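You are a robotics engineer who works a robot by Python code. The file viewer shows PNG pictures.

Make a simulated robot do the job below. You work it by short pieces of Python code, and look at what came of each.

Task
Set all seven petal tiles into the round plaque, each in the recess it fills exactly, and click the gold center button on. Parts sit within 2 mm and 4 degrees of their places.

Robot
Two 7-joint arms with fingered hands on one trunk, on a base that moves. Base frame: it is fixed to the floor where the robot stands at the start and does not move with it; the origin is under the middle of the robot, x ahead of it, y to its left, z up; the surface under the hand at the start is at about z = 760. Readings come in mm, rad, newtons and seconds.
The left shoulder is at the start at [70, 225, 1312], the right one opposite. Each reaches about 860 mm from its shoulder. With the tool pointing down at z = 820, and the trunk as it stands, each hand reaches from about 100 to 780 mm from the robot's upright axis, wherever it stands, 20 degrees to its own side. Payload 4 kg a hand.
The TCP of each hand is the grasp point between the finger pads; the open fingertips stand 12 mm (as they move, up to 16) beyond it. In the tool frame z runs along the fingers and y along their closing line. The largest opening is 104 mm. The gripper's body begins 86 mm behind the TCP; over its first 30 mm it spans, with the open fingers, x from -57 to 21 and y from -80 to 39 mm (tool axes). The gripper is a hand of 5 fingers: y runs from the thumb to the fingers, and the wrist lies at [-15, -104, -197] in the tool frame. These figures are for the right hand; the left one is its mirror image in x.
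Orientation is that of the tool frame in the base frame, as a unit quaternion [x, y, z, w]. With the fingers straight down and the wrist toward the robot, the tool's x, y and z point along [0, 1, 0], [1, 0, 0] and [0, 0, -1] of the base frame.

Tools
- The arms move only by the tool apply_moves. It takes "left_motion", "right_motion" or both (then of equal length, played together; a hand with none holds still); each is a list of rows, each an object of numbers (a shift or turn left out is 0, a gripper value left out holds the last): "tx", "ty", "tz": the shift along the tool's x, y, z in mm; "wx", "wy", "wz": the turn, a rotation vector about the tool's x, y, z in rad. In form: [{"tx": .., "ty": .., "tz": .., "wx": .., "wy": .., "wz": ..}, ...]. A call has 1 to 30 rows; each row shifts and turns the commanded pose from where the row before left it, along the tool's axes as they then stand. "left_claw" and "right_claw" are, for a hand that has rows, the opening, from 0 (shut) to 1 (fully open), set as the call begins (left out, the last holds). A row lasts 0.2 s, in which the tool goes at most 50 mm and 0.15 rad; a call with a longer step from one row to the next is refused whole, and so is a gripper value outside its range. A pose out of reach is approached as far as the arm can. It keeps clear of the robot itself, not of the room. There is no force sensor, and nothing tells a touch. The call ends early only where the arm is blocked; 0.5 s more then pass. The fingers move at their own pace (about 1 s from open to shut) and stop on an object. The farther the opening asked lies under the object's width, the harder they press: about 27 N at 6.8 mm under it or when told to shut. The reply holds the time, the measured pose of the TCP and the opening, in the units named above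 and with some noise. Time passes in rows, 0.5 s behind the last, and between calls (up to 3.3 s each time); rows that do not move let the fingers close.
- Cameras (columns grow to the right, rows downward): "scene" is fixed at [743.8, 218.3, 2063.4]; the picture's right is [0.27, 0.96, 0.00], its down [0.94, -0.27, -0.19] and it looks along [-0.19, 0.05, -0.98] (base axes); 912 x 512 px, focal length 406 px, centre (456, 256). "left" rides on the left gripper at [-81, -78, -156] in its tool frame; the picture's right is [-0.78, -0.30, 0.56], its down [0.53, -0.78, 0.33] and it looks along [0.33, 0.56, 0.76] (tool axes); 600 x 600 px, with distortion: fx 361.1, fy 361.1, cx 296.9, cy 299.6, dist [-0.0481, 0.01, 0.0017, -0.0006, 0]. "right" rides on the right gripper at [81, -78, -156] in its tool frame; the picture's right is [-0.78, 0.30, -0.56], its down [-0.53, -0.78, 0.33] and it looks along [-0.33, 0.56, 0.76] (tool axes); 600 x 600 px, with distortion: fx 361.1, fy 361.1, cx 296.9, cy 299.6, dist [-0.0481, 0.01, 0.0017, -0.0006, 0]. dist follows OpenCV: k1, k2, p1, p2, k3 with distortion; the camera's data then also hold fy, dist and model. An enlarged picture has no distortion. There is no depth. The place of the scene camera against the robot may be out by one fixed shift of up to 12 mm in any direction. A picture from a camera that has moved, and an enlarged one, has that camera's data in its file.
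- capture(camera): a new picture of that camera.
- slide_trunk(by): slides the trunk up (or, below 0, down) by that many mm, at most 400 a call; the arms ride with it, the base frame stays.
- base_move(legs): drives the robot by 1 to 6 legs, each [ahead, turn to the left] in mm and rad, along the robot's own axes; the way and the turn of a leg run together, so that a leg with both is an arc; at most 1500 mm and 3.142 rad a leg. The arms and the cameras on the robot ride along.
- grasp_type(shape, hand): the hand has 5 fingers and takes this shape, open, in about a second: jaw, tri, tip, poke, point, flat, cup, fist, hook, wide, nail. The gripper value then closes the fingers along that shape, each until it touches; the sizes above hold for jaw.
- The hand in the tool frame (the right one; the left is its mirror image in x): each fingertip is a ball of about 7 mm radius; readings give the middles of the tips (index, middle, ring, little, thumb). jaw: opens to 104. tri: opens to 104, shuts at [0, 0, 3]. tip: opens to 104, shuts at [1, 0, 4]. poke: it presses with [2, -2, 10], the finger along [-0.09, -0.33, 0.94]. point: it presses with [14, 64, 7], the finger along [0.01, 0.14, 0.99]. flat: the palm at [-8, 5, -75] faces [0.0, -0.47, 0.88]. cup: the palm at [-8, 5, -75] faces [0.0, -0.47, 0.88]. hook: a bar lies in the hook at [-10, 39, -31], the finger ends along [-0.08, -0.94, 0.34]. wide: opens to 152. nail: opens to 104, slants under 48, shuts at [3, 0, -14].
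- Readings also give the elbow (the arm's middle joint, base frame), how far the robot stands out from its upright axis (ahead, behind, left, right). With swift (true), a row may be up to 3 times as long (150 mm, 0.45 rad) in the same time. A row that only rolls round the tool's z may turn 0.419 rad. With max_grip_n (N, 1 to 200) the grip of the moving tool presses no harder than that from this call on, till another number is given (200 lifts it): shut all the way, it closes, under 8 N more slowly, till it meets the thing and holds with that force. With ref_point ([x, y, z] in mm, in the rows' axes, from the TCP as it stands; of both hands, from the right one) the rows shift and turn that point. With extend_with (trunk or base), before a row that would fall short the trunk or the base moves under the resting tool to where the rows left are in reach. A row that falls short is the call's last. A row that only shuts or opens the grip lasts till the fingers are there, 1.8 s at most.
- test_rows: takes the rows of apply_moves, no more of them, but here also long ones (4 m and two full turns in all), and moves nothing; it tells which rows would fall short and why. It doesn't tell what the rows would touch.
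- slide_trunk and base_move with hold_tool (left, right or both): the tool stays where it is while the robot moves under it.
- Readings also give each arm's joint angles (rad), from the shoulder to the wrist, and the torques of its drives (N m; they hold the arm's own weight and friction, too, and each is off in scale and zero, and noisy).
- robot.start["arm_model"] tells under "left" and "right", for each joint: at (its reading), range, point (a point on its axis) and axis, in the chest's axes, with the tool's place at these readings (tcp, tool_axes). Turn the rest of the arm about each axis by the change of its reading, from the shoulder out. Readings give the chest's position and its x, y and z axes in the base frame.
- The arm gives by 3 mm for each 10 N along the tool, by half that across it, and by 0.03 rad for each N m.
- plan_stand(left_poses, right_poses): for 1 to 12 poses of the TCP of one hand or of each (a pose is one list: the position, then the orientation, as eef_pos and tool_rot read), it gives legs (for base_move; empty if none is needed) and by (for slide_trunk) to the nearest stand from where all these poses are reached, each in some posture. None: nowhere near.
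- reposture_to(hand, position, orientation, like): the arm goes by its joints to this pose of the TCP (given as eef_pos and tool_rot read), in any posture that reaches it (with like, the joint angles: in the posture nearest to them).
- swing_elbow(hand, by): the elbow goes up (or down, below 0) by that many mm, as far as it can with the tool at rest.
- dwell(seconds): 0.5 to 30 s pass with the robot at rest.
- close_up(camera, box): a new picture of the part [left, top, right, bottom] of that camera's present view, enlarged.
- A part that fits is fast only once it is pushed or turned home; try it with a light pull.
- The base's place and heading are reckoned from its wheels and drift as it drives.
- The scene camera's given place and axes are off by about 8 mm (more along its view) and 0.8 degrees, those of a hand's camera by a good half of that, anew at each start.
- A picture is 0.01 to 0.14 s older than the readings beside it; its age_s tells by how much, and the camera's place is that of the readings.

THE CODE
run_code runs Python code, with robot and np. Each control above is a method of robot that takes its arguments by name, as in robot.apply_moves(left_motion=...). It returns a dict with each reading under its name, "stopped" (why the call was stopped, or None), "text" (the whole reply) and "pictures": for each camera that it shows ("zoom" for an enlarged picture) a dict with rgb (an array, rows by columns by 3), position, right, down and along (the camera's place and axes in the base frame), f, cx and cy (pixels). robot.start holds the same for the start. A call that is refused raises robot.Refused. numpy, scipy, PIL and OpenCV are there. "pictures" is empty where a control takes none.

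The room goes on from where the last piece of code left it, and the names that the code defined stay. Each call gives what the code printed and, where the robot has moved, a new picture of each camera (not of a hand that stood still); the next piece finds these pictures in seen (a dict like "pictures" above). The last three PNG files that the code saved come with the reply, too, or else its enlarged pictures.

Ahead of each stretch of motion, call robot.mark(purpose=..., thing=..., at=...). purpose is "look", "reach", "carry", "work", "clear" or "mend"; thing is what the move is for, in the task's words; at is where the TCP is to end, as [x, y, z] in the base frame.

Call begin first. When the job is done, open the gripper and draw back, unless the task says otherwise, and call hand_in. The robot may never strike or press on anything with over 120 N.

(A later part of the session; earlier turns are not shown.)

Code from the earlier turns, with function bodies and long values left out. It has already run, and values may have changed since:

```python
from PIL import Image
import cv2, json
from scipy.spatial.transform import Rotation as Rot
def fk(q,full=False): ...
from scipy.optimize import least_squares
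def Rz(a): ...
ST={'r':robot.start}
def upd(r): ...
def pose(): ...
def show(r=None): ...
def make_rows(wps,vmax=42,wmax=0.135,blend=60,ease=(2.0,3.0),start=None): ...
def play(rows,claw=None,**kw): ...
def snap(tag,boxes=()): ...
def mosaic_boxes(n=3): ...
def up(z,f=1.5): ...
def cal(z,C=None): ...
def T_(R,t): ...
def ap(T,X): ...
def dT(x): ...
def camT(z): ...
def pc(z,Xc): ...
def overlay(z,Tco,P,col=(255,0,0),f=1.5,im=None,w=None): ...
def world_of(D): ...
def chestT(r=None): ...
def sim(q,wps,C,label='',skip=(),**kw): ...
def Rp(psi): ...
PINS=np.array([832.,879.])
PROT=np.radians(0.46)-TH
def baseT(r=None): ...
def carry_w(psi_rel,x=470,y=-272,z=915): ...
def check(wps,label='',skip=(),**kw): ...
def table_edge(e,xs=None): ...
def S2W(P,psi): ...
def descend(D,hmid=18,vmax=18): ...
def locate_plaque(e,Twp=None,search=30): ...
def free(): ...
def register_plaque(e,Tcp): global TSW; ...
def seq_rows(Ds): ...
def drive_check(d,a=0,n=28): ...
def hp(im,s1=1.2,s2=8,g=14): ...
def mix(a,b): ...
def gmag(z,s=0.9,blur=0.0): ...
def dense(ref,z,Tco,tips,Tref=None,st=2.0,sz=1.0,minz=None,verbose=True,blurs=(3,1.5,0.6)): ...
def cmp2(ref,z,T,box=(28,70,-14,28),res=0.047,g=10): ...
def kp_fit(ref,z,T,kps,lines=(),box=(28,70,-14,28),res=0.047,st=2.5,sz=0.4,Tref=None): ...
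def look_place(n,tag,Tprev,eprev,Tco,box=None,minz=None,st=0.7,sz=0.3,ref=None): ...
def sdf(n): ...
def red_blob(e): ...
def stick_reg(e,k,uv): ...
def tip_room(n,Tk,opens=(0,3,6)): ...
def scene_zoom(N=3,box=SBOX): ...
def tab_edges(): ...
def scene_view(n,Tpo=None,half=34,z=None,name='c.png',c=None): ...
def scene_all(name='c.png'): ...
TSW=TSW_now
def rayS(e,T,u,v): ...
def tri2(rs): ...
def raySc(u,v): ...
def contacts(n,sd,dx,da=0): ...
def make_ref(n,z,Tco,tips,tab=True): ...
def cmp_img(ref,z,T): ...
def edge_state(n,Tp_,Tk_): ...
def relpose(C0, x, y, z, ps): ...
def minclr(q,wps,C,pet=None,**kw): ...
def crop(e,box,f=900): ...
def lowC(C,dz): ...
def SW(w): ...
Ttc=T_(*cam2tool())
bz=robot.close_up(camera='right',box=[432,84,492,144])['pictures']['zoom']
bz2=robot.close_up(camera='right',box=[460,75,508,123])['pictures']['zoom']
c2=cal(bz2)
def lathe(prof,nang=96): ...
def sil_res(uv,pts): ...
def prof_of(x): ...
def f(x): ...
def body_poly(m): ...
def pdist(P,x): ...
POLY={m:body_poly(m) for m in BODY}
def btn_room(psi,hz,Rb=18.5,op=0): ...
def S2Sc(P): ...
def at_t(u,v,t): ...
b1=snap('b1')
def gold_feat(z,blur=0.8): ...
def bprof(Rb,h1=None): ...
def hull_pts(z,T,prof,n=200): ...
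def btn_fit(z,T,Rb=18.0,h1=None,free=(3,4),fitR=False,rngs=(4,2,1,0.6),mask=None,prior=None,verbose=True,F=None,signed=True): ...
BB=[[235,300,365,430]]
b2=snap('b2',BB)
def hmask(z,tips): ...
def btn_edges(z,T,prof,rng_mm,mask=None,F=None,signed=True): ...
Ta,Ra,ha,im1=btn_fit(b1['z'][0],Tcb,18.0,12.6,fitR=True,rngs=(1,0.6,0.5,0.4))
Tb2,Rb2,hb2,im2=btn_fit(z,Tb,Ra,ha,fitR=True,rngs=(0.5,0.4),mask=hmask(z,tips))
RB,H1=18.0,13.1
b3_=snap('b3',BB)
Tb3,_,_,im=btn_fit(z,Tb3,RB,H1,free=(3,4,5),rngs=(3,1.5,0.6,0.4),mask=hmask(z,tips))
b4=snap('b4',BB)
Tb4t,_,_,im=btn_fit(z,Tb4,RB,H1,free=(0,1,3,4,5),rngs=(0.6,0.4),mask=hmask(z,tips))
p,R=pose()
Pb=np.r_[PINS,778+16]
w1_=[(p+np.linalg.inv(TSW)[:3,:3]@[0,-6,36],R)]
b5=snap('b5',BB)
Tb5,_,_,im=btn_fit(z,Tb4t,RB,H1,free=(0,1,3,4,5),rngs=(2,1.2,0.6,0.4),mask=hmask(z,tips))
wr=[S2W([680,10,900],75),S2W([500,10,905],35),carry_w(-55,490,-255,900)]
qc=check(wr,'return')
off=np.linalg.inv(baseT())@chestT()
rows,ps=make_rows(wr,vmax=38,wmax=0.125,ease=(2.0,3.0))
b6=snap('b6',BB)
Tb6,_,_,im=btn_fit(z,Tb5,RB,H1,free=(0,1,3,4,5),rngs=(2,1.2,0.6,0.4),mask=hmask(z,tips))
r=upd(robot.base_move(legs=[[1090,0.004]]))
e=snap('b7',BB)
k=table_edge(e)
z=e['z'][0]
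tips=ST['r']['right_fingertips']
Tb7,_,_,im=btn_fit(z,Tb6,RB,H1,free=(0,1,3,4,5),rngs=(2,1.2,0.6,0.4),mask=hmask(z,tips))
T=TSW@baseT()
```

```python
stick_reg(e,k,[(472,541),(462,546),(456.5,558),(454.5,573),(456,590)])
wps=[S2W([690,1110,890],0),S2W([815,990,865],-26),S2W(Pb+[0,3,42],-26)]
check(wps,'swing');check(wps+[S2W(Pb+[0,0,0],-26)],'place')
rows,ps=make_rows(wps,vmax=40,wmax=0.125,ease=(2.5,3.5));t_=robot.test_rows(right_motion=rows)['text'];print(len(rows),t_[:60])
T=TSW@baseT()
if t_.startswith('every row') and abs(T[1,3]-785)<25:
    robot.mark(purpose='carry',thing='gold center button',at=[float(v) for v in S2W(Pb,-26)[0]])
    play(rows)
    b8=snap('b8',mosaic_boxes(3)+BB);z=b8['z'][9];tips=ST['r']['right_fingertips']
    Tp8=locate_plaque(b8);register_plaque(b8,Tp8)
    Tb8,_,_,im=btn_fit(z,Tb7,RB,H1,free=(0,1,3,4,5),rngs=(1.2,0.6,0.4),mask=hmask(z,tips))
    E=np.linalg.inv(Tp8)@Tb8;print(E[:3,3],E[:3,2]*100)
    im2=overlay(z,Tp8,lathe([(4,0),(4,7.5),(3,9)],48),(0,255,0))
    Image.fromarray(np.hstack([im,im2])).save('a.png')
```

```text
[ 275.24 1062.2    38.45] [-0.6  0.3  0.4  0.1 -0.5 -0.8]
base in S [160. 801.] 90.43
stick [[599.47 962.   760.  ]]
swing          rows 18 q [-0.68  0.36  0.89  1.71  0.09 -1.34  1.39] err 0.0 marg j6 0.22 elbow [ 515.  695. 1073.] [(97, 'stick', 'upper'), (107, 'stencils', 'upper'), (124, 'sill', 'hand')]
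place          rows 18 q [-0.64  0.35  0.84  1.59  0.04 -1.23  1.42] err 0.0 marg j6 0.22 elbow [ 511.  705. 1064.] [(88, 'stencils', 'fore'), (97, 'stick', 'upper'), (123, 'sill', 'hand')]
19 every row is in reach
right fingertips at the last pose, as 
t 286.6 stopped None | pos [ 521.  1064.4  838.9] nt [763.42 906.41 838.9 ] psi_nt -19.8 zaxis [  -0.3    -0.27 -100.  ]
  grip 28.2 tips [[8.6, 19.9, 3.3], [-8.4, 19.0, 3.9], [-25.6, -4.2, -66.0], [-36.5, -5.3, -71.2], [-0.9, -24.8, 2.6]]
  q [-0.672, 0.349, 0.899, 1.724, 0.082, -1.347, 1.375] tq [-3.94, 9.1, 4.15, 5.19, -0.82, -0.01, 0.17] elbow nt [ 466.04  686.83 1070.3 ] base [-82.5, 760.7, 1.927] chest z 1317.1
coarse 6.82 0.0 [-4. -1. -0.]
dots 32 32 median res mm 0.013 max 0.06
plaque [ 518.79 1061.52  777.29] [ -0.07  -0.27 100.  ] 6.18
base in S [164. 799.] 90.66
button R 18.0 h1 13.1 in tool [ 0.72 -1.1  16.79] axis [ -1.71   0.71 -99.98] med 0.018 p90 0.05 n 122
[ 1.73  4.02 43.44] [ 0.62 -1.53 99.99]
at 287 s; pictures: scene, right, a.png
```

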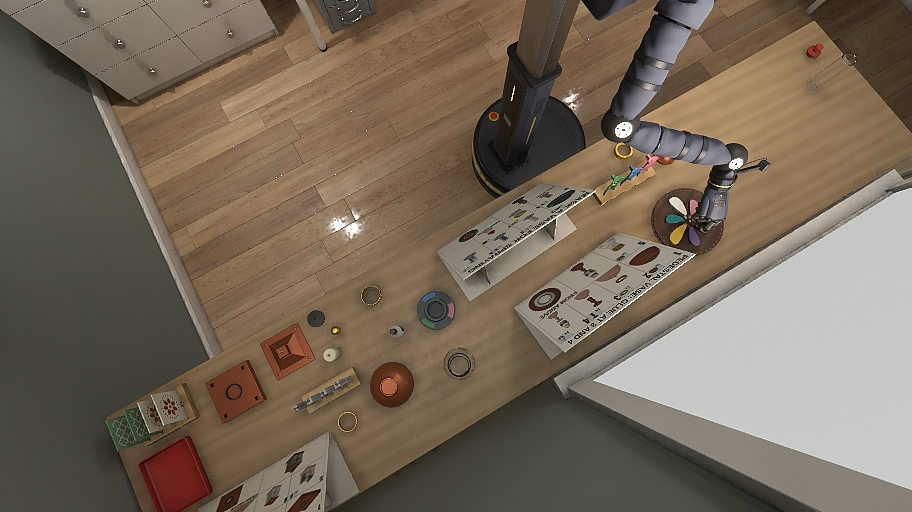

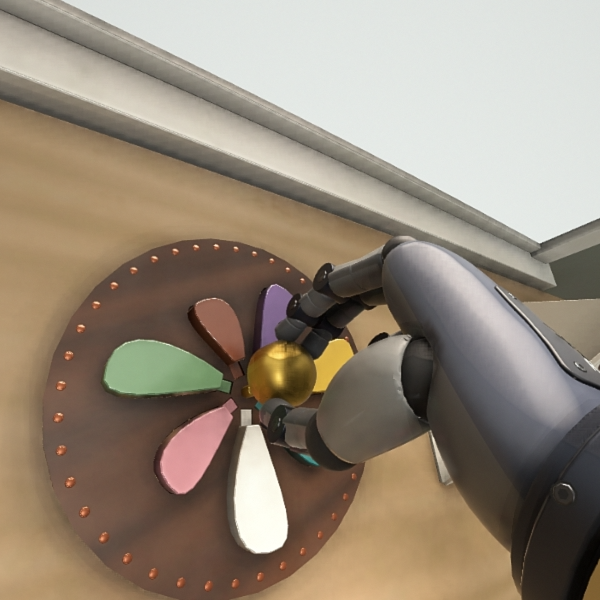

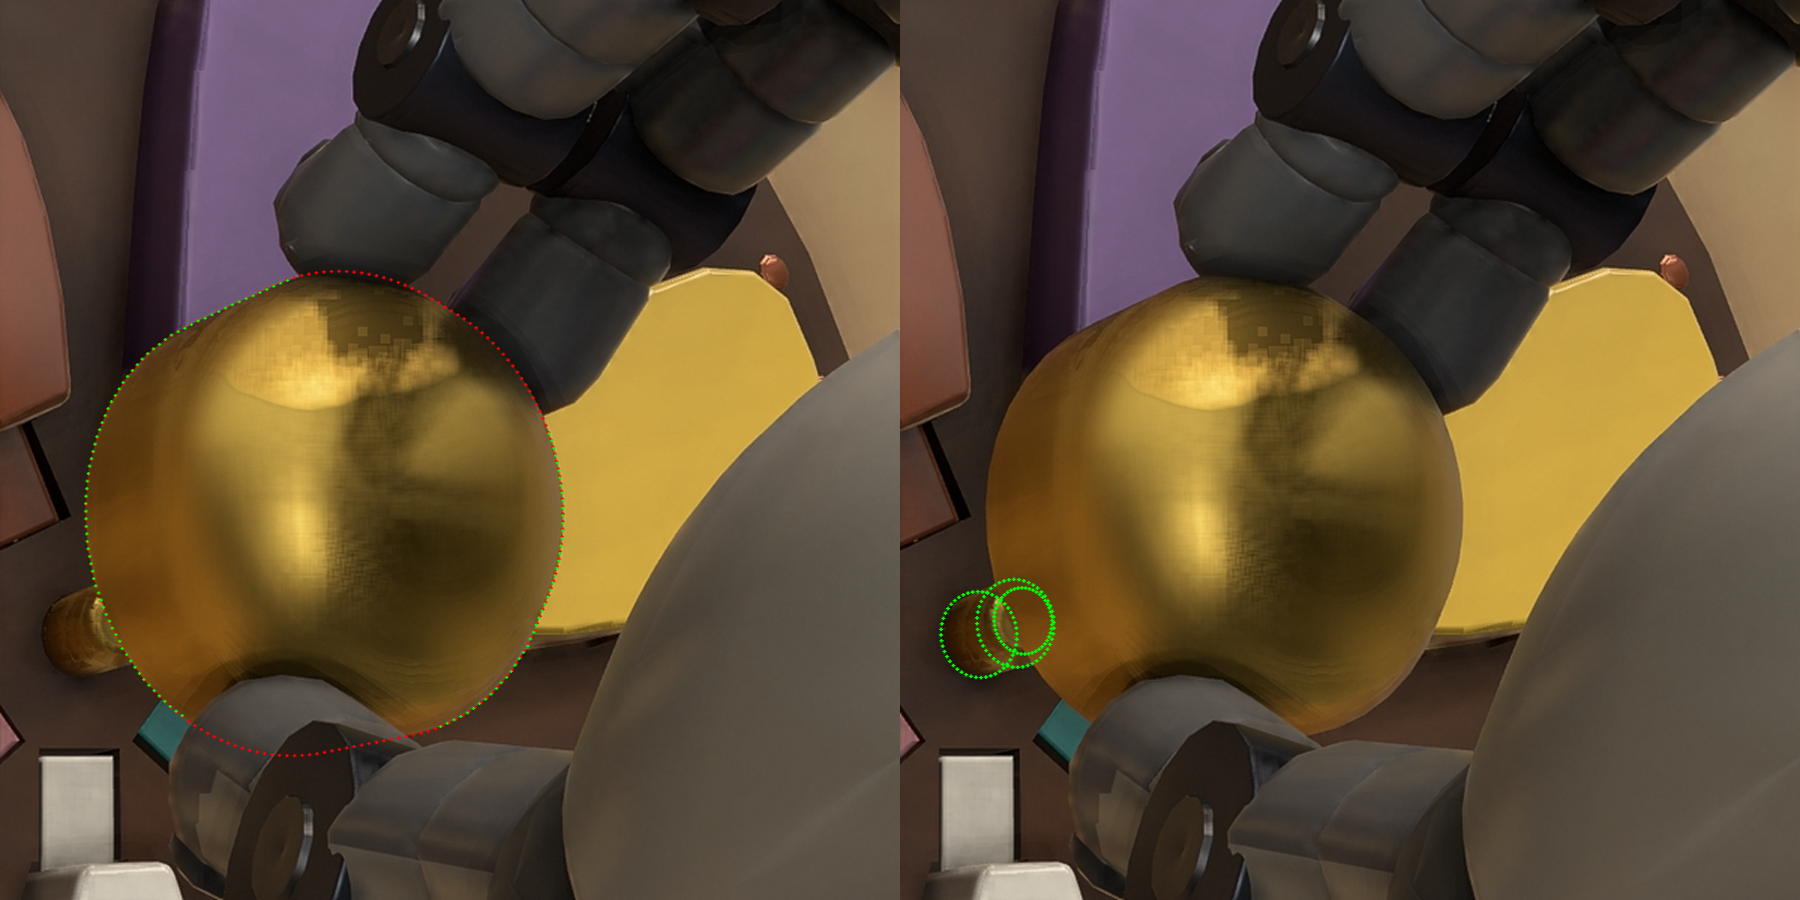

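```python
def prof2(y): return [(18-y[0],0),(18,y[0]),(18,y[1]),(y[2],y[3]),(y[4],y[5]),(0.01,y[6])]
views=[]
Cside=np.array([715.43,321.21,754.98]);o=np.array(c2['position']);Cside=o+(Cside-o)*18/18.5
views.append([bz2,np.linalg.inv(camT(c2))@T_(np.eye(3),Cside)])
views.append([bz,np.linalg.inv(camT(cal(bz)))@T_(np.eye(3),Cside)])
views+= [[b1['z'][0],Ta],[b2['z'][0],Tb2],[b3_['z'][0],Tb3]]
y=np.array([0.4,13.0,15.26,17.8,9.5,20.5,21.7])
views[1][1],_,_,_=btn_fit(bz,views[1][1],18,13,free=(3,4,5),rngs=(6,4,2,1.2))
T0s=[v[1].copy() for v in views]
for rg in (0.65,0.5,0.4):
    Qs=[]
    for zz,T in views:
        Q,ok=btn_edges(zz,T,prof2(y),rg);Qs.append(Q[ok])
    def f(x):
        res=[]
        for j,(zz,T) in enumerate(views):
            w=np.zeros(6);w[[0,1,3,4,5]]=x[7+5*j:12+5*j];w[:2]*=0.02;Tx=T@dT(w)
            res.append(sil_res(pc(zz,ap(Tx,lathe(prof2(y+x[:7]),128))),Qs[j])*T[2,3]/zz['f'])
            res.append((np.linalg.inv(T0s[j])@Tx)[:2,2]/0.007*0.06)
        return np.r_[np.concatenate(res),(y[6]+x[6]-21.7)*0.05]
    s_=least_squares(f,np.zeros(7+5*len(views)),loss='soft_l1',f_scale=0.05)
    y=y+s_.x[:7]
    for j,v in enumerate(views):
        w=np.zeros(6);w[[0,1,3,4,5]]=s_.x[7+5*j:12+5*j];w[:2]*=0.02;v[1]=v[1]@dT(w)
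    print(y.round(2),np.median(np.abs(s_.fun)).round(3),[((np.linalg.inv(T0s[j])@v[1])[:2,2]*100).round(1) for j,v in enumerate(views)])
YP=y.copy()
def bprof(Rb,h1=None): return prof2(YP)
for zz,T,tp in ((b4['z'][0],Tb4t,b4['r']['right_fingertips']),(b7z:=e['z'][0],Tb7,tips),(z,Tb8,tips)):
    T,_,_,im=btn_fit(zz,T,RB,H1,free=(0,1,3,4,5),rngs=(0.6,0.4),mask=hmask(zz,tp))
Tb8=T;E=np.linalg.inv(Tp8)@Tb8;print(E[:3,3],E[:3,2]*100)
```

```text
button R 18 h1 13 in tool [-213.42  707.39   77.84] axis [  -0.12    0.2  -100.  ] med 0.032 p90 0.19 n 200
[ 0.1  12.98 15.05 18.    8.1  21.01 21.7 ] 0.019 [array([0.1, 0.1]), array([-0.1, -0.2]), array([1.9, 1.7]), array([-0.2, -0.4]), array([-0.1, -0.3])]
[ 0.11 13.02 15.02 18.07  7.89 21.13 21.7 ] 0.02 [array([ 0.1, -0. ]), array([-0. , -0.3]), array([2.1, 1.9]), array([-0.2, -0.4]), array([-0. , -0.3])]
[ 0.09 13.   15.03 18.03  7.91 21.1  21.7 ] 0.023 [array([0.1, 0.1]), array([-0.1, -0.2]), array([2. , 1.9]), array([-0.2, -0.4]), array([ 0. , -0.3])]
button R 18.0 h1 13.1 in tool [ 0.2  -0.54 16.16] axis [  -0.57   -0.14 -100.  ] med 0.024 p90 0.03 n 124
button R 18.0 h1 13.1 in tool [ 0.35 -0.74 16.96] axis [ -2.46   0.95 -99.97] med 0.007 p90 0.03 n 123
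button R 18.0 h1 13.1 in tool [ 0.66 -1.04 16.89] axis [ -2.68   1.77 -99.95] med 0.022 p90 0.04 n 123
[ 1.77  3.95 43.33] [ 1.46 -2.69 99.95]
at 287 s; pictures: none, as the robot has not moved
```

```python
def btn_D(Tp,Tb,pos,level=1.0):
    E=np.linalg.inv(Tp)@Tb;ax=E[:3,2];w=np.cross(ax,[0,0,1.])*level
    Ed=T_(Rot.from_rotvec(w).as_matrix()@E[:3,:3],np.array(pos,float))
    return Ttc@Tp@Ed@np.linalg.inv(Ttc@Tb)
def look_btn(tag,Tprev,eprev,Tb,rngs=(1.2,0.6,0.4),free=(0,1,3,4,5),extra=None):
    e=snap(tag,mosaic_boxes(3)+BB);z=e['z'][9];tips=ST['r']['right_fingertips']
    Tp=locate_plaque(e,camT(cal(eprev['full']))@Tprev,search=6)
    m0=hmask(z,tips);mk=m0 if extra is None else (lambda Q:m0(Q)&extra(z,Tp,Q))
    Tb,_,_,im=btn_fit(z,Tb,RB,H1,free=free,rngs=rngs,mask=mk)
    E=np.linalg.inv(Tp)@Tb;Wt=np.linalg.inv(Tp)@np.linalg.inv(Ttc)
    print('button on plaque',E[:3,3],'axis',E[:2,2]*100,'| TCP',Wt[:3,3],'psi',np.degrees(np.arctan2(Wt[1,1],Wt[0,1])+PROT).round(1))
    Image.fromarray(np.hstack([im,up(z)])).save('a.png');return e,Tp,Tb
D=btn_D(Tp8,Tb8,[0,0,12.0])
pg,_=world_of(D)
robot.mark(purpose='carry',thing='gold center button',at=[float(v) for v in pg-[0,0,8]])
play(descend(D,hmid=16,vmax=13))
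b9,Tp9,Tb9=look_btn('b9',Tp8,b8,Tb8)
```

```text
t 288.0 stopped None | pos [ 518.4 1065.   806.5] nt [761.05 907.62 806.5 ] psi_nt -19.9 zaxis [  1.59  -2.06 -99.97]
  grip 28.2 tips [[8.6, 19.9, 3.3], [-8.4, 19.0, 3.9], [-25.6, -4.2, -66.0], [-36.5, -5.3, -71.2], [-0.9, -24.8, 2.6]]
  q [-0.635, 0.347, 0.836, 1.63, 0.017, -1.283, 1.414] tq [-4.11, 8.26, 4.19, 4.69, -0.72, 0.01, 0.08] elbow nt [ 460.83  698.54 1063.1 ] base [-82.5, 760.7, 1.927] chest z 1318.9
coarse 6.71 0.0 [1. 1. 0.]
dots 28 28 median res mm 0.014 max 0.07
plaque [ 519.2  1061.52  777.5 ] [ -0.03  -0.18 100.  ] 6.22
button R 18.0 h1 13.1 in tool [ 0.75 -1.12 16.75] axis [ -2.8    1.94 -99.94] med 0.022 p90 0.05 n 122
button on plaque [ 0.89  3.57 12.02] axis [ 0.37 -0.71] | TCP [ 1.67  3.01 28.8 ] psi -25.6
at 288 s; pictures: scene, right, a.png
```

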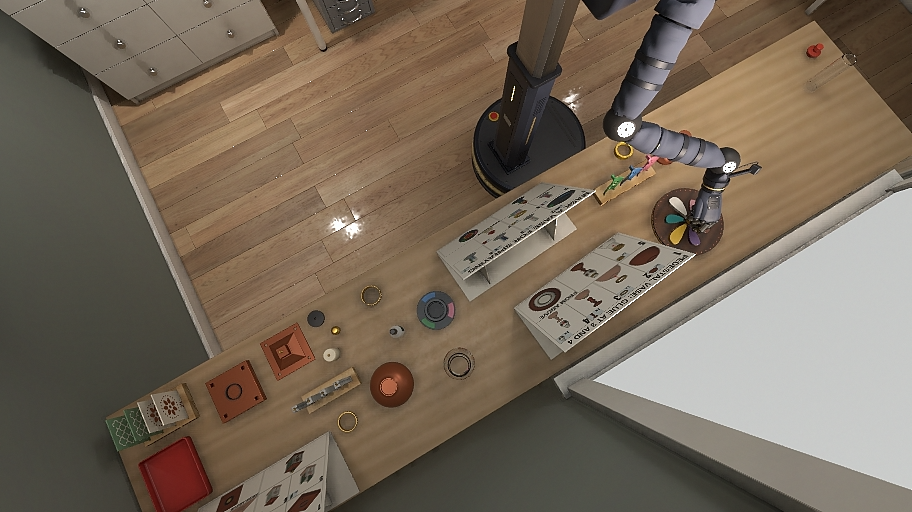

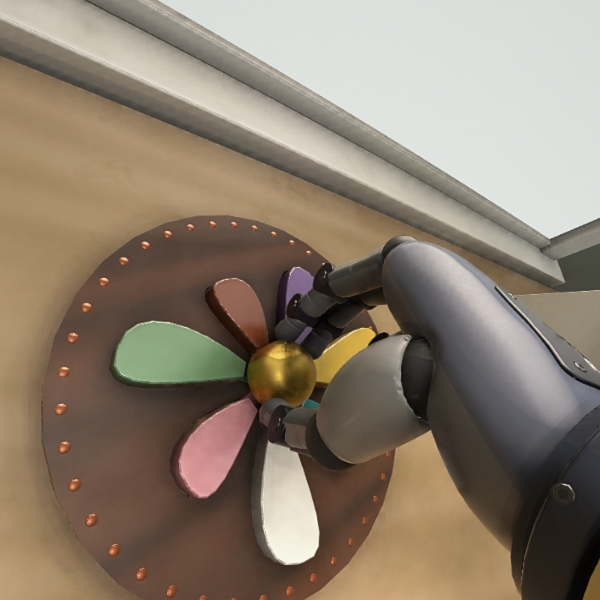

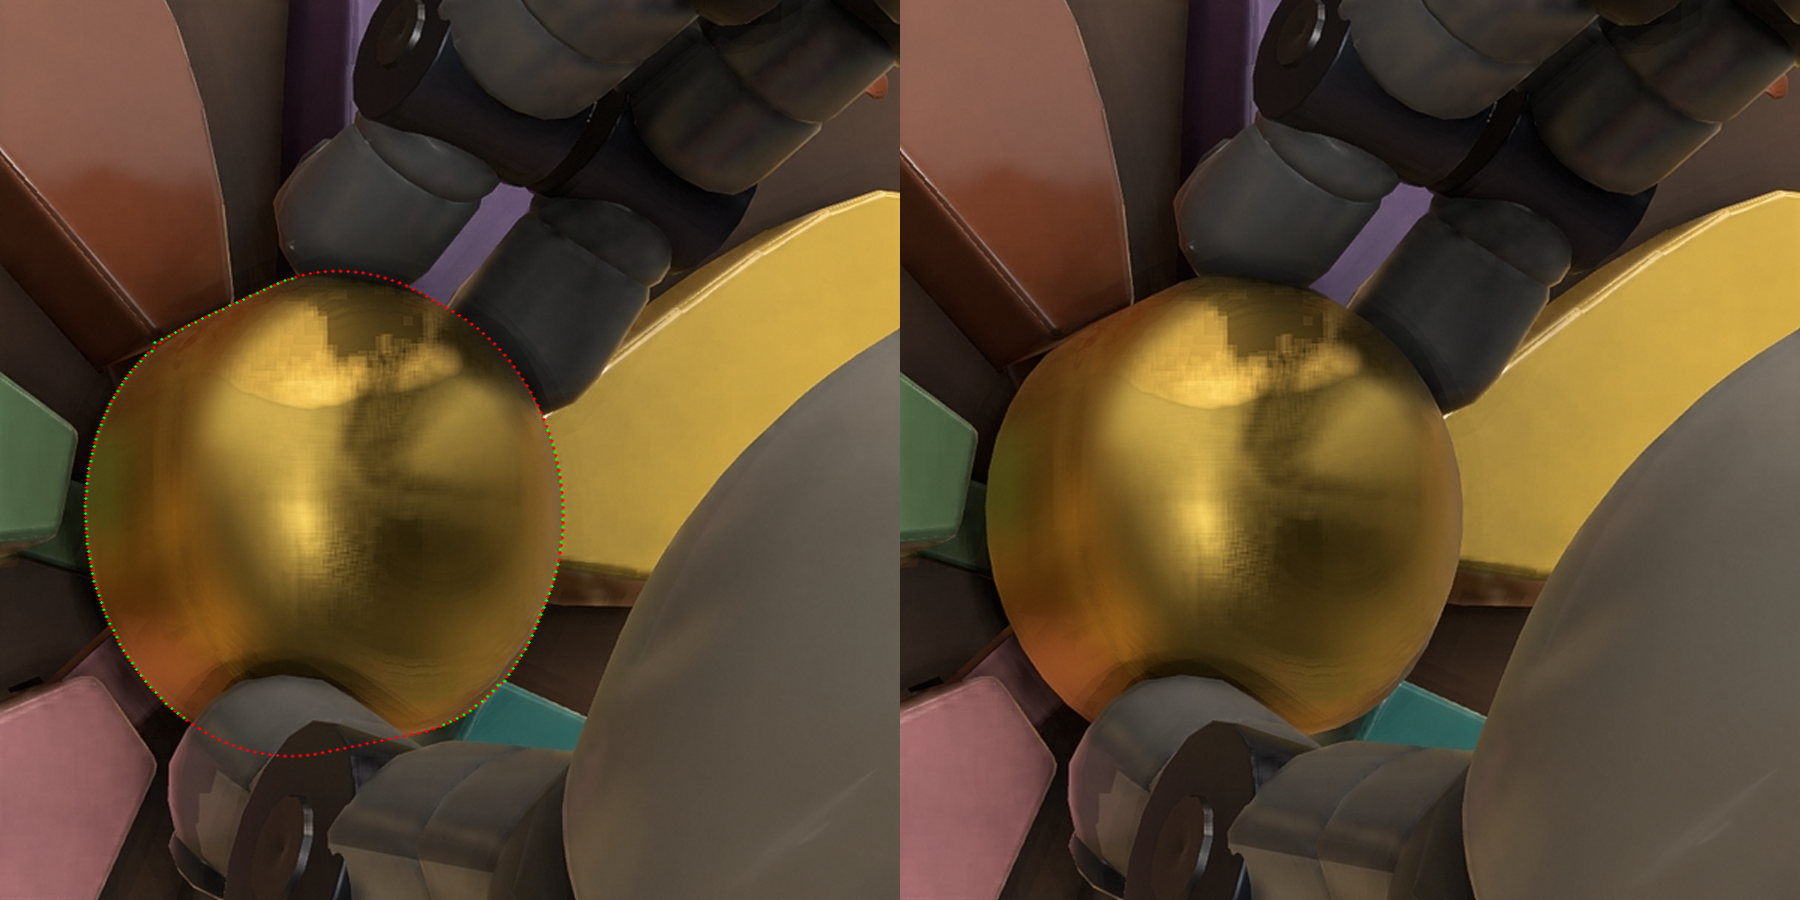

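```python
play(seq_rows([btn_D(Tp9,Tb9,[0,0,10.5])]))
b10,Tp10,Tb10=look_btn('b10',Tp9,b9,Tb9)
```

```text
t 288.6 stopped None | pos [ 517.7 1060.8  803.5] nt [759.35 903.71 803.5 ] psi_nt -20.3 zaxis [  1.94  -3.36 -99.92]
  grip 28.2 tips [[8.6, 19.9, 3.3], [-8.4, 19.0, 3.9], [-25.6, -4.2, -66.0], [-36.5, -5.3, -71.2], [-0.9, -24.8, 2.6]]
  q [-0.632, 0.34, 0.829, 1.63, 0.0, -1.292, 1.422] tq [-4.3, 8.45, 4.24, 5.27, -0.78, -0.01, 0.1] elbow nt [ 460.39  695.56 1062.2 ] base [-82.5, 760.7, 1.927] chest z 1318.8
coarse 6.4 0.0 [0. 1. 0.]
dots 29 29 median res mm 0.011 max 0.06
plaque [ 518.67 1061.54  777.81] [ -0.01  -0.08 100.  ] 6.36
button R 18.0 h1 13.1 in tool [ 0.7  -1.09 16.8 ] axis [ -2.51   1.85 -99.95] med 0.018 p90 0.04 n 123
button on plaque [-0.99 -0.01  9.62] axis [-0.25  0.7 ] | TCP [-0.33 -0.33 26.45] psi -26.1
at 289 s; pictures: scene, right, a.png
```

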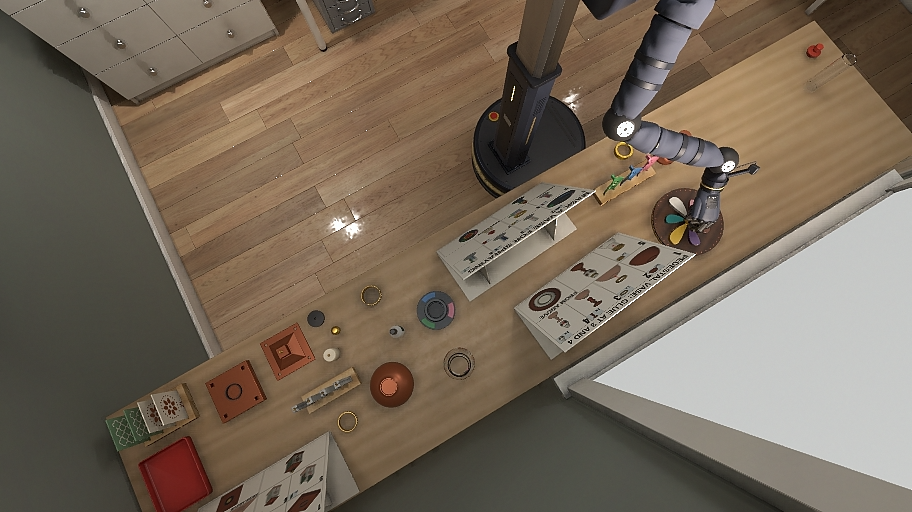

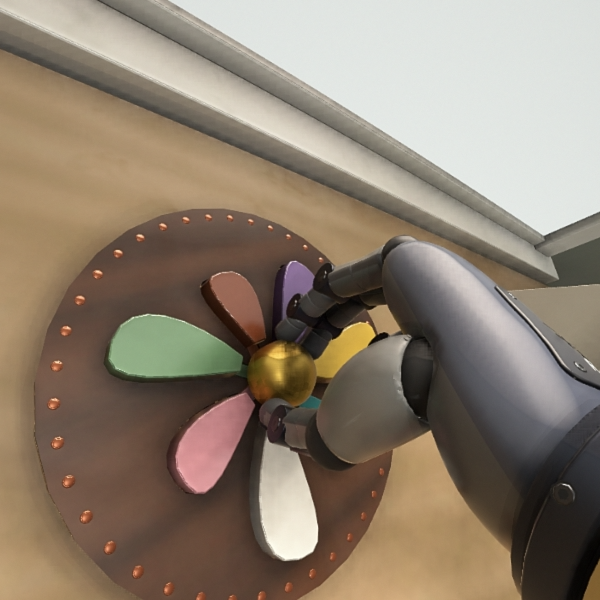

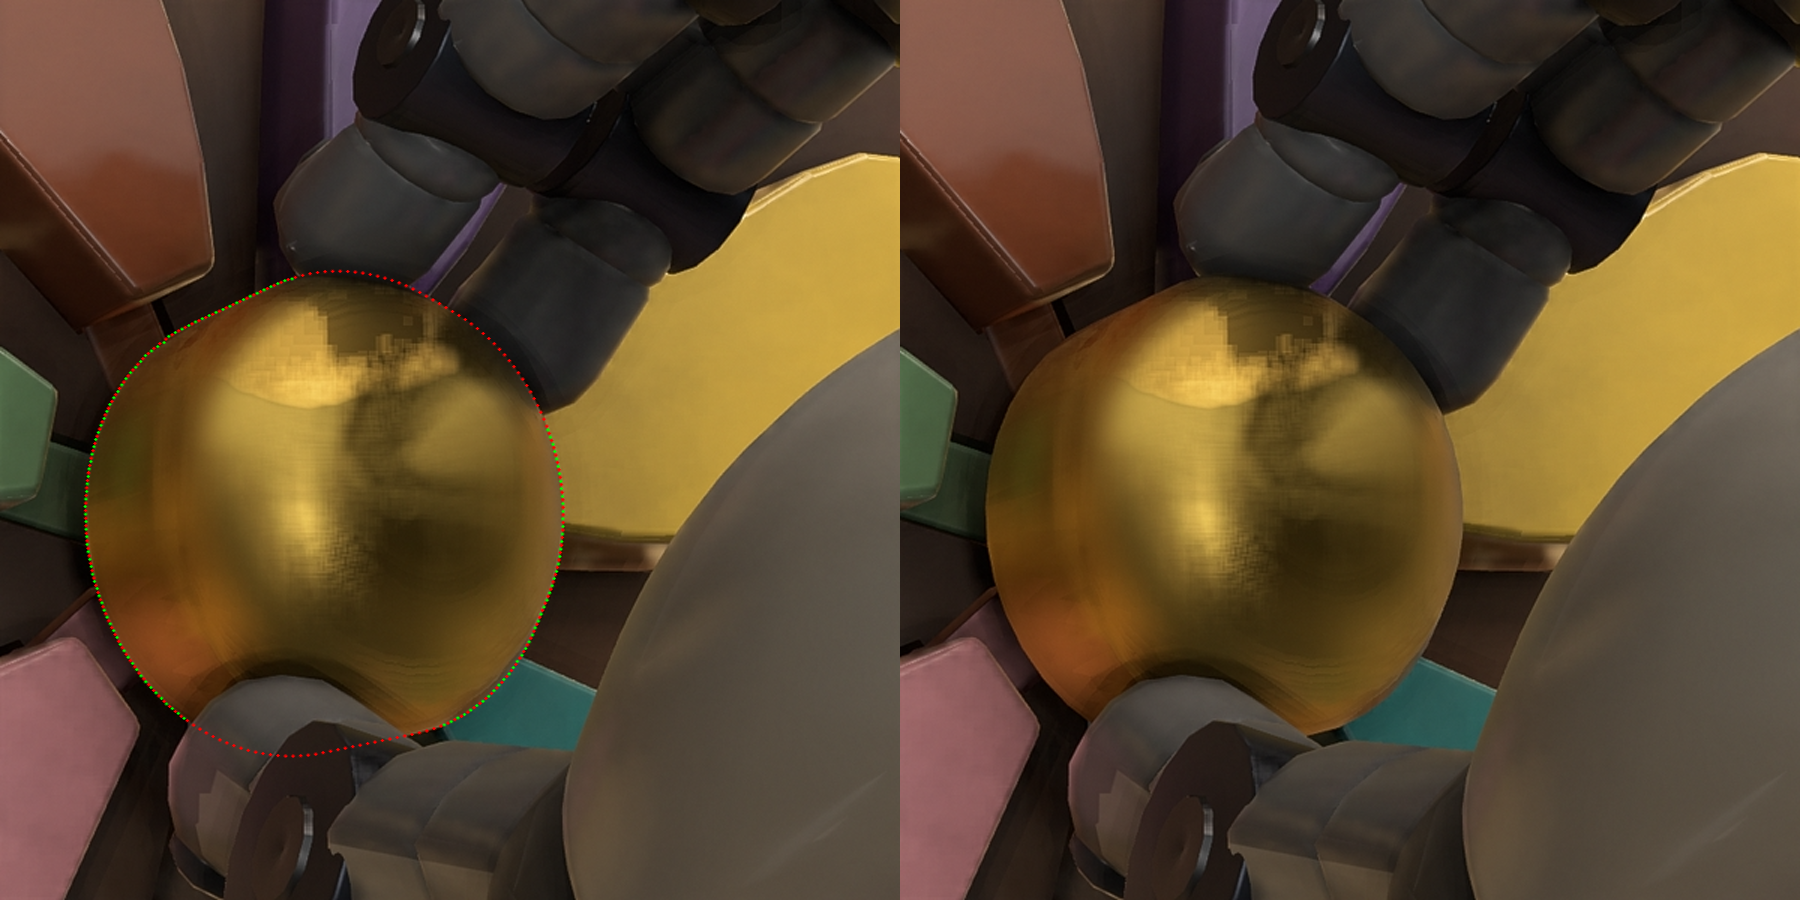

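```python
play(seq_rows([btn_D(Tp10,Tb10,[-0.15,0,9.2],0),btn_D(Tp10,Tb10,[-0.15,0,6.8],0)]))
b11,Tp11,Tb11=look_btn('b11',Tp10,b10,Tb10)
```

```text
t 289.4 stopped None | pos [ 518.8 1060.1  802.4] nt [760.25 902.77 802.4 ] psi_nt -20.3 zaxis [  1.95  -3.08 -99.93]
  grip 28.2 tips [[8.6, 19.9, 3.3], [-8.4, 19.0, 3.9], [-25.6, -4.2, -66.0], [-36.5, -5.3, -71.2], [-0.9, -24.8, 2.6]]
  q [-0.63, 0.342, 0.829, 1.62, 0.0, -1.283, 1.422] tq [-3.53, 8.24, 4.04, 4.86, -0.83, -0.02, 0.1] elbow nt [ 463.54  697.86 1063.4 ] base [-82.5, 760.7, 1.927] chest z 1318.8
coarse 6.07 0.0 [-1. -1. -0.]
dots 27 27 median res mm 0.013 max 0.08
plaque [ 518.35 1060.94  778.11] [ -0.08   0.   100.  ] 6.23
button R 18.0 h1 13.1 in tool [ 0.71 -1.13 16.76] axis [ -2.46   2.16 -99.95] med 0.016 p90 0.04 n 118
button on plaque [ 0.52 -0.4   7.51] axis [0.06 0.6 ] | TCP [ 1.22 -0.75 24.3 ] psi -26.0
at 289 s; pictures: scene, a.png
```

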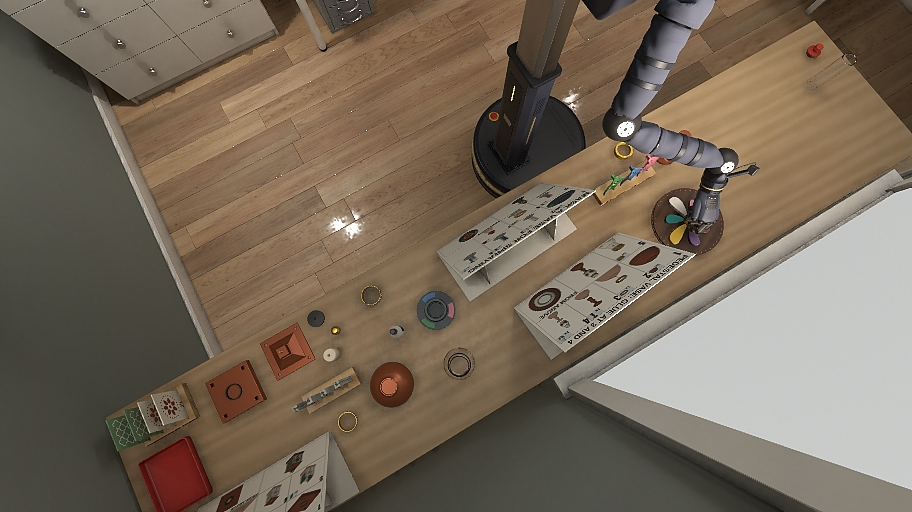

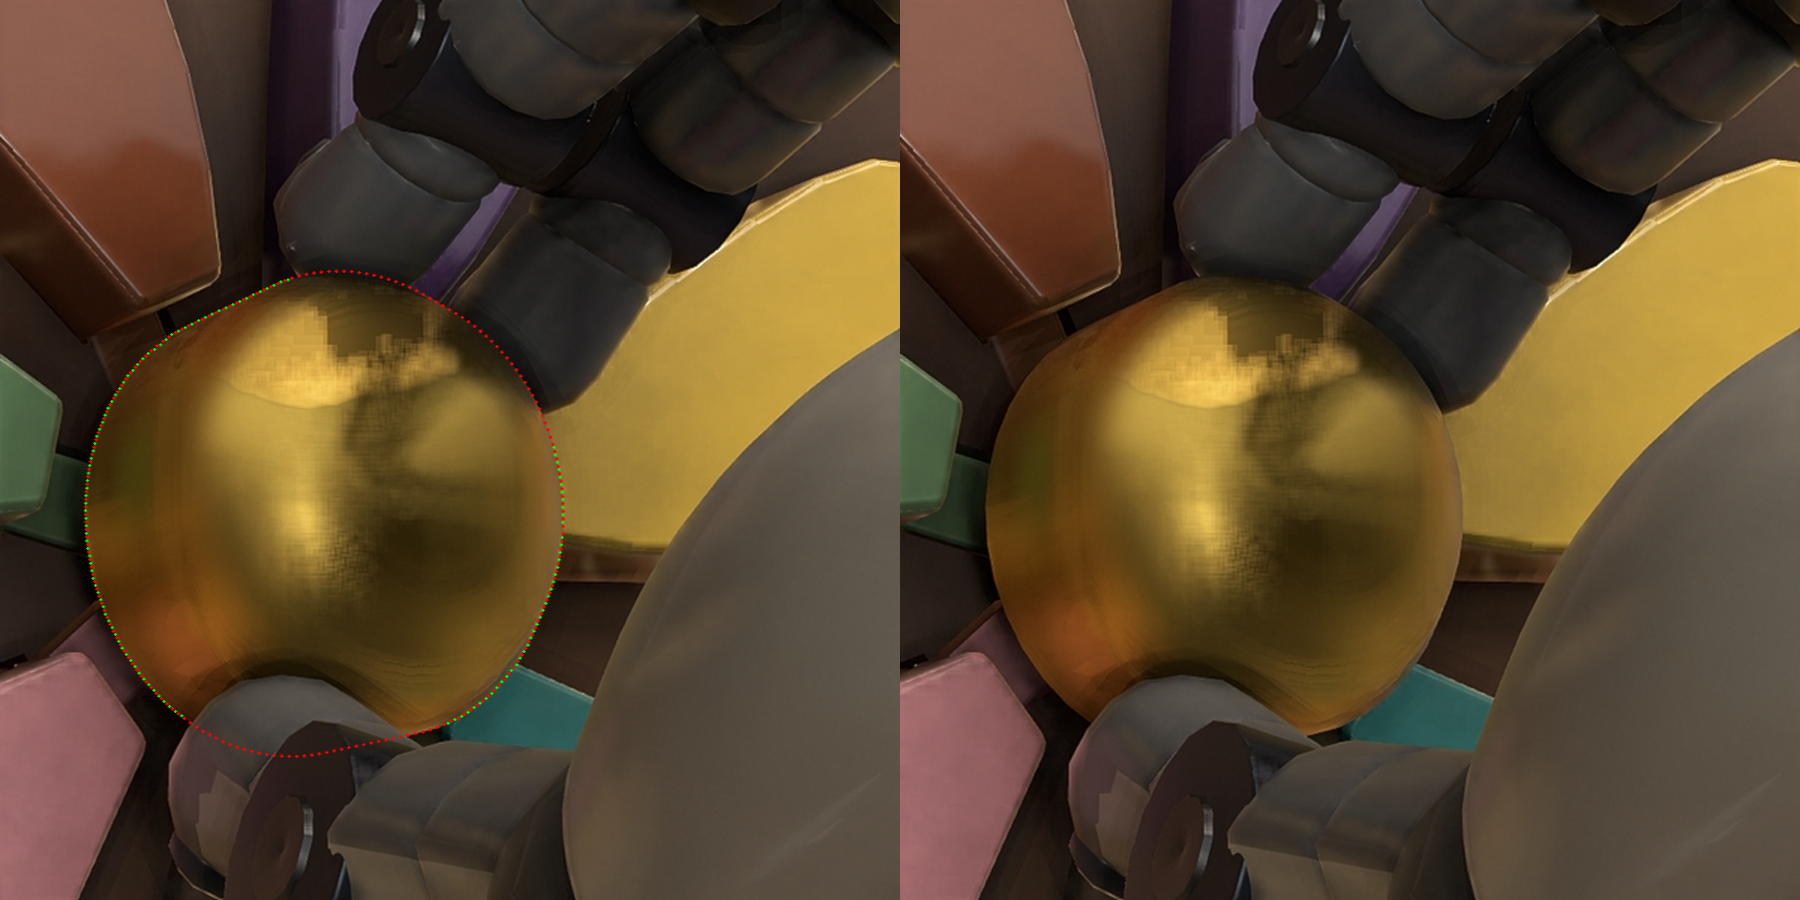

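```python
def room_at(Tp,Tb,zb,op=0,tips=None,r0=7.0):
    D=btn_D(Tp,Tb,[0,0,zb],0);Tpt=T_(Rz(PROT),[0,0,0])@np.linalg.inv(Tp)@np.linalg.inv(Ttc)@D;tips=np.array(ST['r']['right_fingertips'] if tips is None else tips);out=[]
    for i,sg in ((0,1),(1,1),(4,-1)):
        best=99
        for dy,dz,r_ in ((0,0,r0),(sg*3.5,-5,7.3),(sg*7,-10,9)):
            X=ap(Tpt,tips[i]+[0,dy+sg*op,dz])[0]
            for m in POLY: best=min(best,np.hypot(max(pdist(POLY[m],X[:2]),0),max(X[2]-9.4,0))-r_)
        out.append(round(float(best),1))
    return out
for zb in (5,4,3,2,1,0): print(zb,room_at(Tp11,Tb11,zb),room_at(Tp11,Tb11,zb,op=4))
play(seq_rows([btn_D(Tp11,Tb11,[0.1,-0.1,5.6],0),btn_D(Tp11,Tb11,[0.1,-0.1,3.4],0)]))
def not_petals(z,Tp,Q):
    m=np.zeros(z['rgb'].shape[:2],np.uint8);o=np.linalg.inv(Tp)[:3,3]
    for k_ in POLY:
        P2=POLY[k_]@Rz(-PROT)[:2,:2].T
        if (P2.mean(0)@o[:2])<0.2*np.linalg.norm(P2.mean(0))*np.linalg.norm(o[:2]): continue
        uv=pc(z,ap(Tp,np.vstack([np.c_[P2,0*P2[:,0]+h_] for h_ in (0,9.4)])));cv2.fillConvexPoly(m,cv2.convexHull(np.int32(uv)),1)
    m=cv2.dilate(m,np.ones((15,15),np.uint8));q=np.clip(np.int32(Q),0,m.shape[0]-1);return m[q[:,1],q[:,0]]==0
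b12,Tp12,Tb12=look_btn('b12',Tp11,b11,Tb11,extra=not_petals)
```

```text
5 [3.0, 3.1, 3.2] [2.7, 2.8, 3.3]
4 [2.1, 2.2, 2.3] [1.7, 1.8, 2.4]
3 [1.1, 1.3, 1.4] [0.8, 0.9, 1.6]
2 [0.3, 0.5, 0.6] [-0.2, -0.0, 0.8]
1 [-0.6, -0.3, -0.2] [-1.1, -0.9, 0.0]
0 [-1.4, -1.1, -1.0] [-2.0, -1.7, -0.7]
t 290.1 stopped None | pos [ 517.8 1059.8  799.5] nt [759.2  902.72 799.5 ] psi_nt -20.3 zaxis [  1.95  -3.08 -99.93]
  grip 27.3 tips [[8.6, 19.9, 3.3], [-8.4, 19.0, 3.9], [-25.6, -4.2, -66.0], [-36.5, -5.3, -71.2], [-0.9, -24.8, 2.6]]
  q [-0.625, 0.34, 0.826, 1.611, -0.003, -1.278, 1.424] tq [-3.86, 7.69, 3.09, 3.53, -0.35, -0.13, 0.01] elbow nt [ 462.89  700.19 1059.2 ] base [-82.5, 760.7, 1.927] chest z 1318.8
coarse 6.11 0.0 [ 2. -1.  0.]
dots 28 28 median res mm 0.013 max 0.06
plaque [ 519.3  1060.79  778.87] [ -0.06  -0.09 100.  ] 6.31
button R 18.0 h1 13.1 in tool [ 0.74 -0.79 17.08] axis [ -2.01   0.47 -99.98] med 0.018 p90 0.04 n 95
button on plaque [ 0.02 -0.03  5.11] axis [-1.44  1.32] | TCP [ 0.38 -0.35 22.22] psi -26.1
at 290 s; pictures: scene, a.png
```

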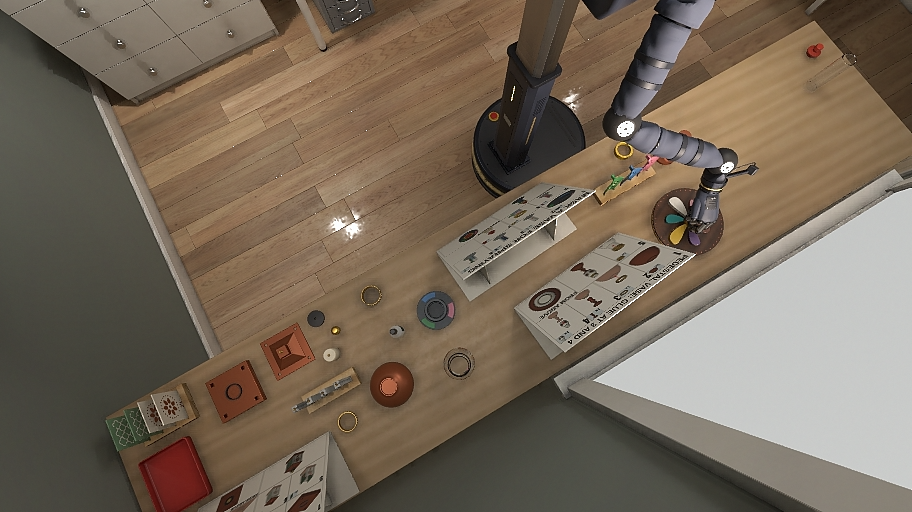

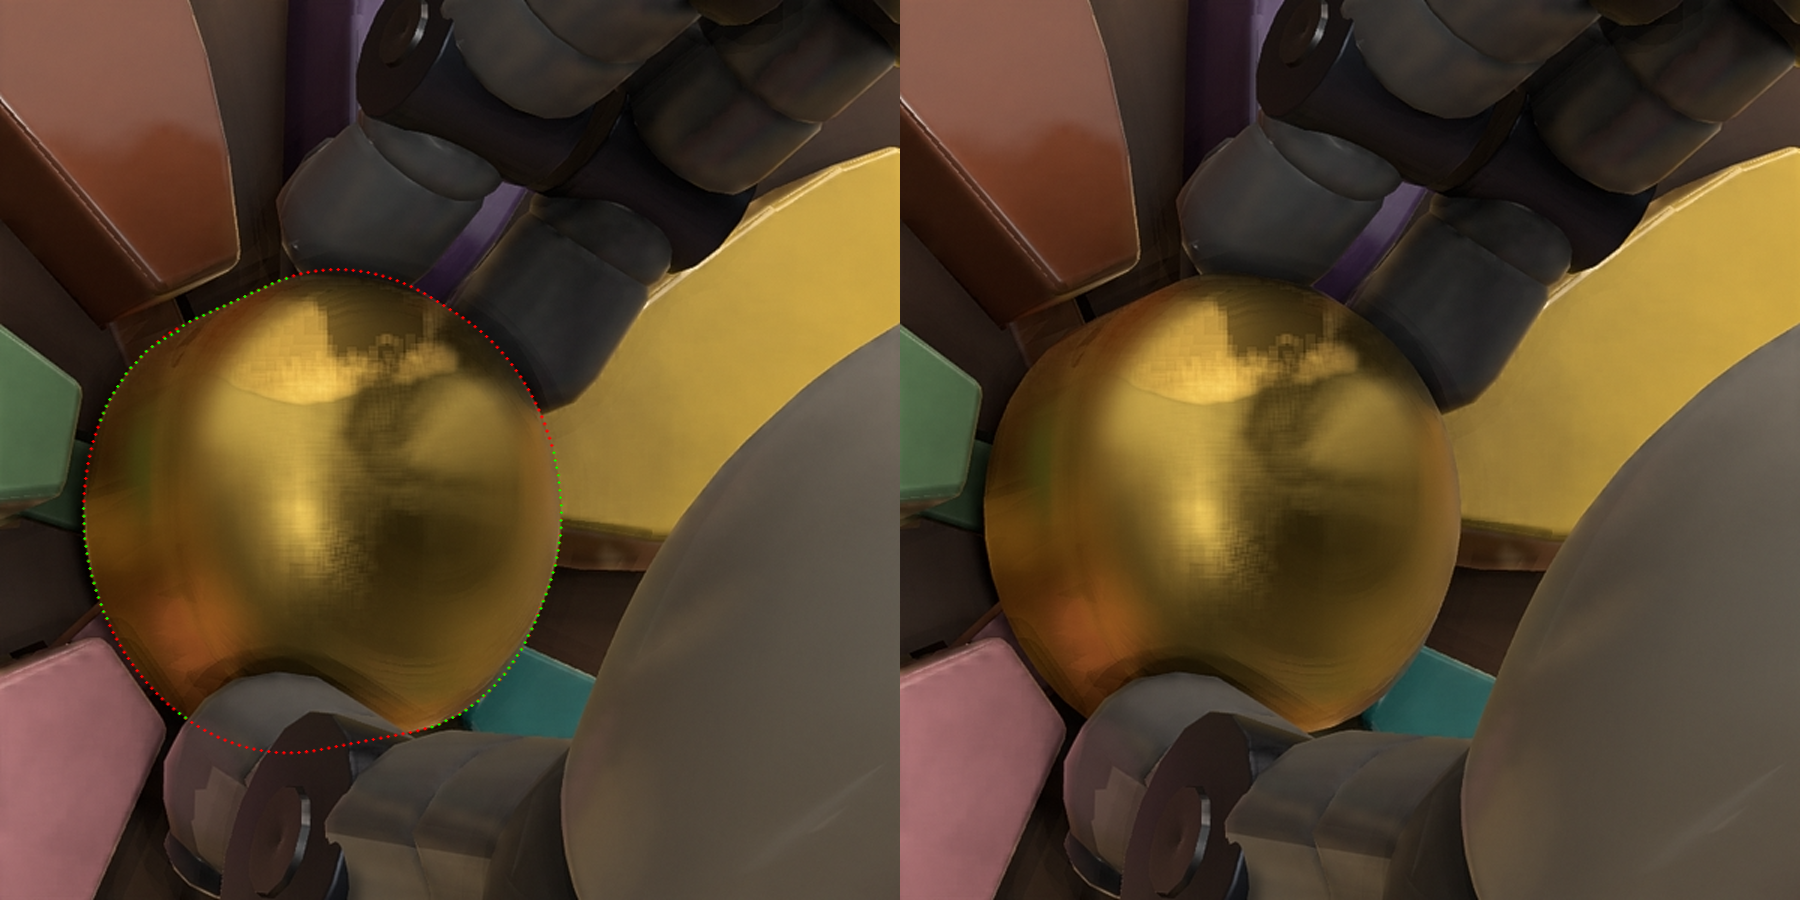

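```python
def force_est(r,refs):
    q=np.array(r['right_joint angles']);C=chestT();J=np.array([((C@fk(q+1e-4*np.eye(7)[i]))[:3,3]-(C@fk(q))[:3,3])/1e-4/1000 for i in range(7)])
    dt=np.array(r['right_joint torques'])-np.mean([a['right_joint torques'] for a in refs],0);w=1/np.array([.5,.5,.3,.3,.06,.08,.06])
    return -np.linalg.lstsq(J*w[:,None],dt*w,rcond=None)[0]
FREE=[b9['r'],b10['r'],b11['r']]
print('force on hand',force_est(b12['r'],FREE))
p,R=pose()
robot.mark(purpose='work',thing='gold center button',at=[float(v) for v in p-[0,0,5]])
dn=(Ttc@Tp12)[:3,:3]@[0,0,-1.]
def zrows(steps,dn): return [dict(tx=float(dn[0]*s_),ty=float(dn[1]*s_),tz=float(dn[2]*s_)) for s_ in steps]
play(zrows([0.3,1.2,1.5,1.5],dn),claw=0,max_grip_n=18)
b13,Tp13,Tb13=look_btn('b13',Tp12,b12,Tb12,extra=not_petals)
print('force on hand',force_est(b13['r'],FREE))
```

```text
force on hand [-0.18  0.05  4.47]
t 291.1 stopped None | pos [ 517.9 1061.4  799.9] nt [759.69 904.25 799.9 ] psi_nt -20.3 zaxis [  1.82  -2.93 -99.94]
  grip 25.8 tips [[9.6, 18.2, 3.9], [-8.5, 19.1, 3.9], [-24.4, -4.4, -64.6], [-37.5, -4.3, -69.4], [-0.4, -23.2, 2.9]]
  q [-0.621, 0.342, 0.826, 1.606, -0.002, -1.274, 1.422] tq [-3.98, 4.0, 1.53, 1.81, -0.21, -0.17, 0.04] elbow nt [ 462.86  698.86 1062.2 ] base [-82.5, 760.7, 1.927] chest z 1317.0
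coarse 6.17 0.0 [0. 1. 0.]
dots 28 28 median res mm 0.014 max 0.07
plaque [ 518.45 1061.37  778.71] [ -0.1   -0.06 100.  ] 6.26
button R 18.0 h1 13.1 in tool [-0.13 -0.5  16.86] axis [  2.52   1.38 -99.96] med 0.028 p90 0.09 n 75
button on plaque [-0.19  0.17  4.77] axis [0.59 5.34] | TCP [ 0.11  0.73 21.63] psi -26.0
force on hand [-2.82  0.14 11.71]
at 291 s; pictures: scene, a.png
```

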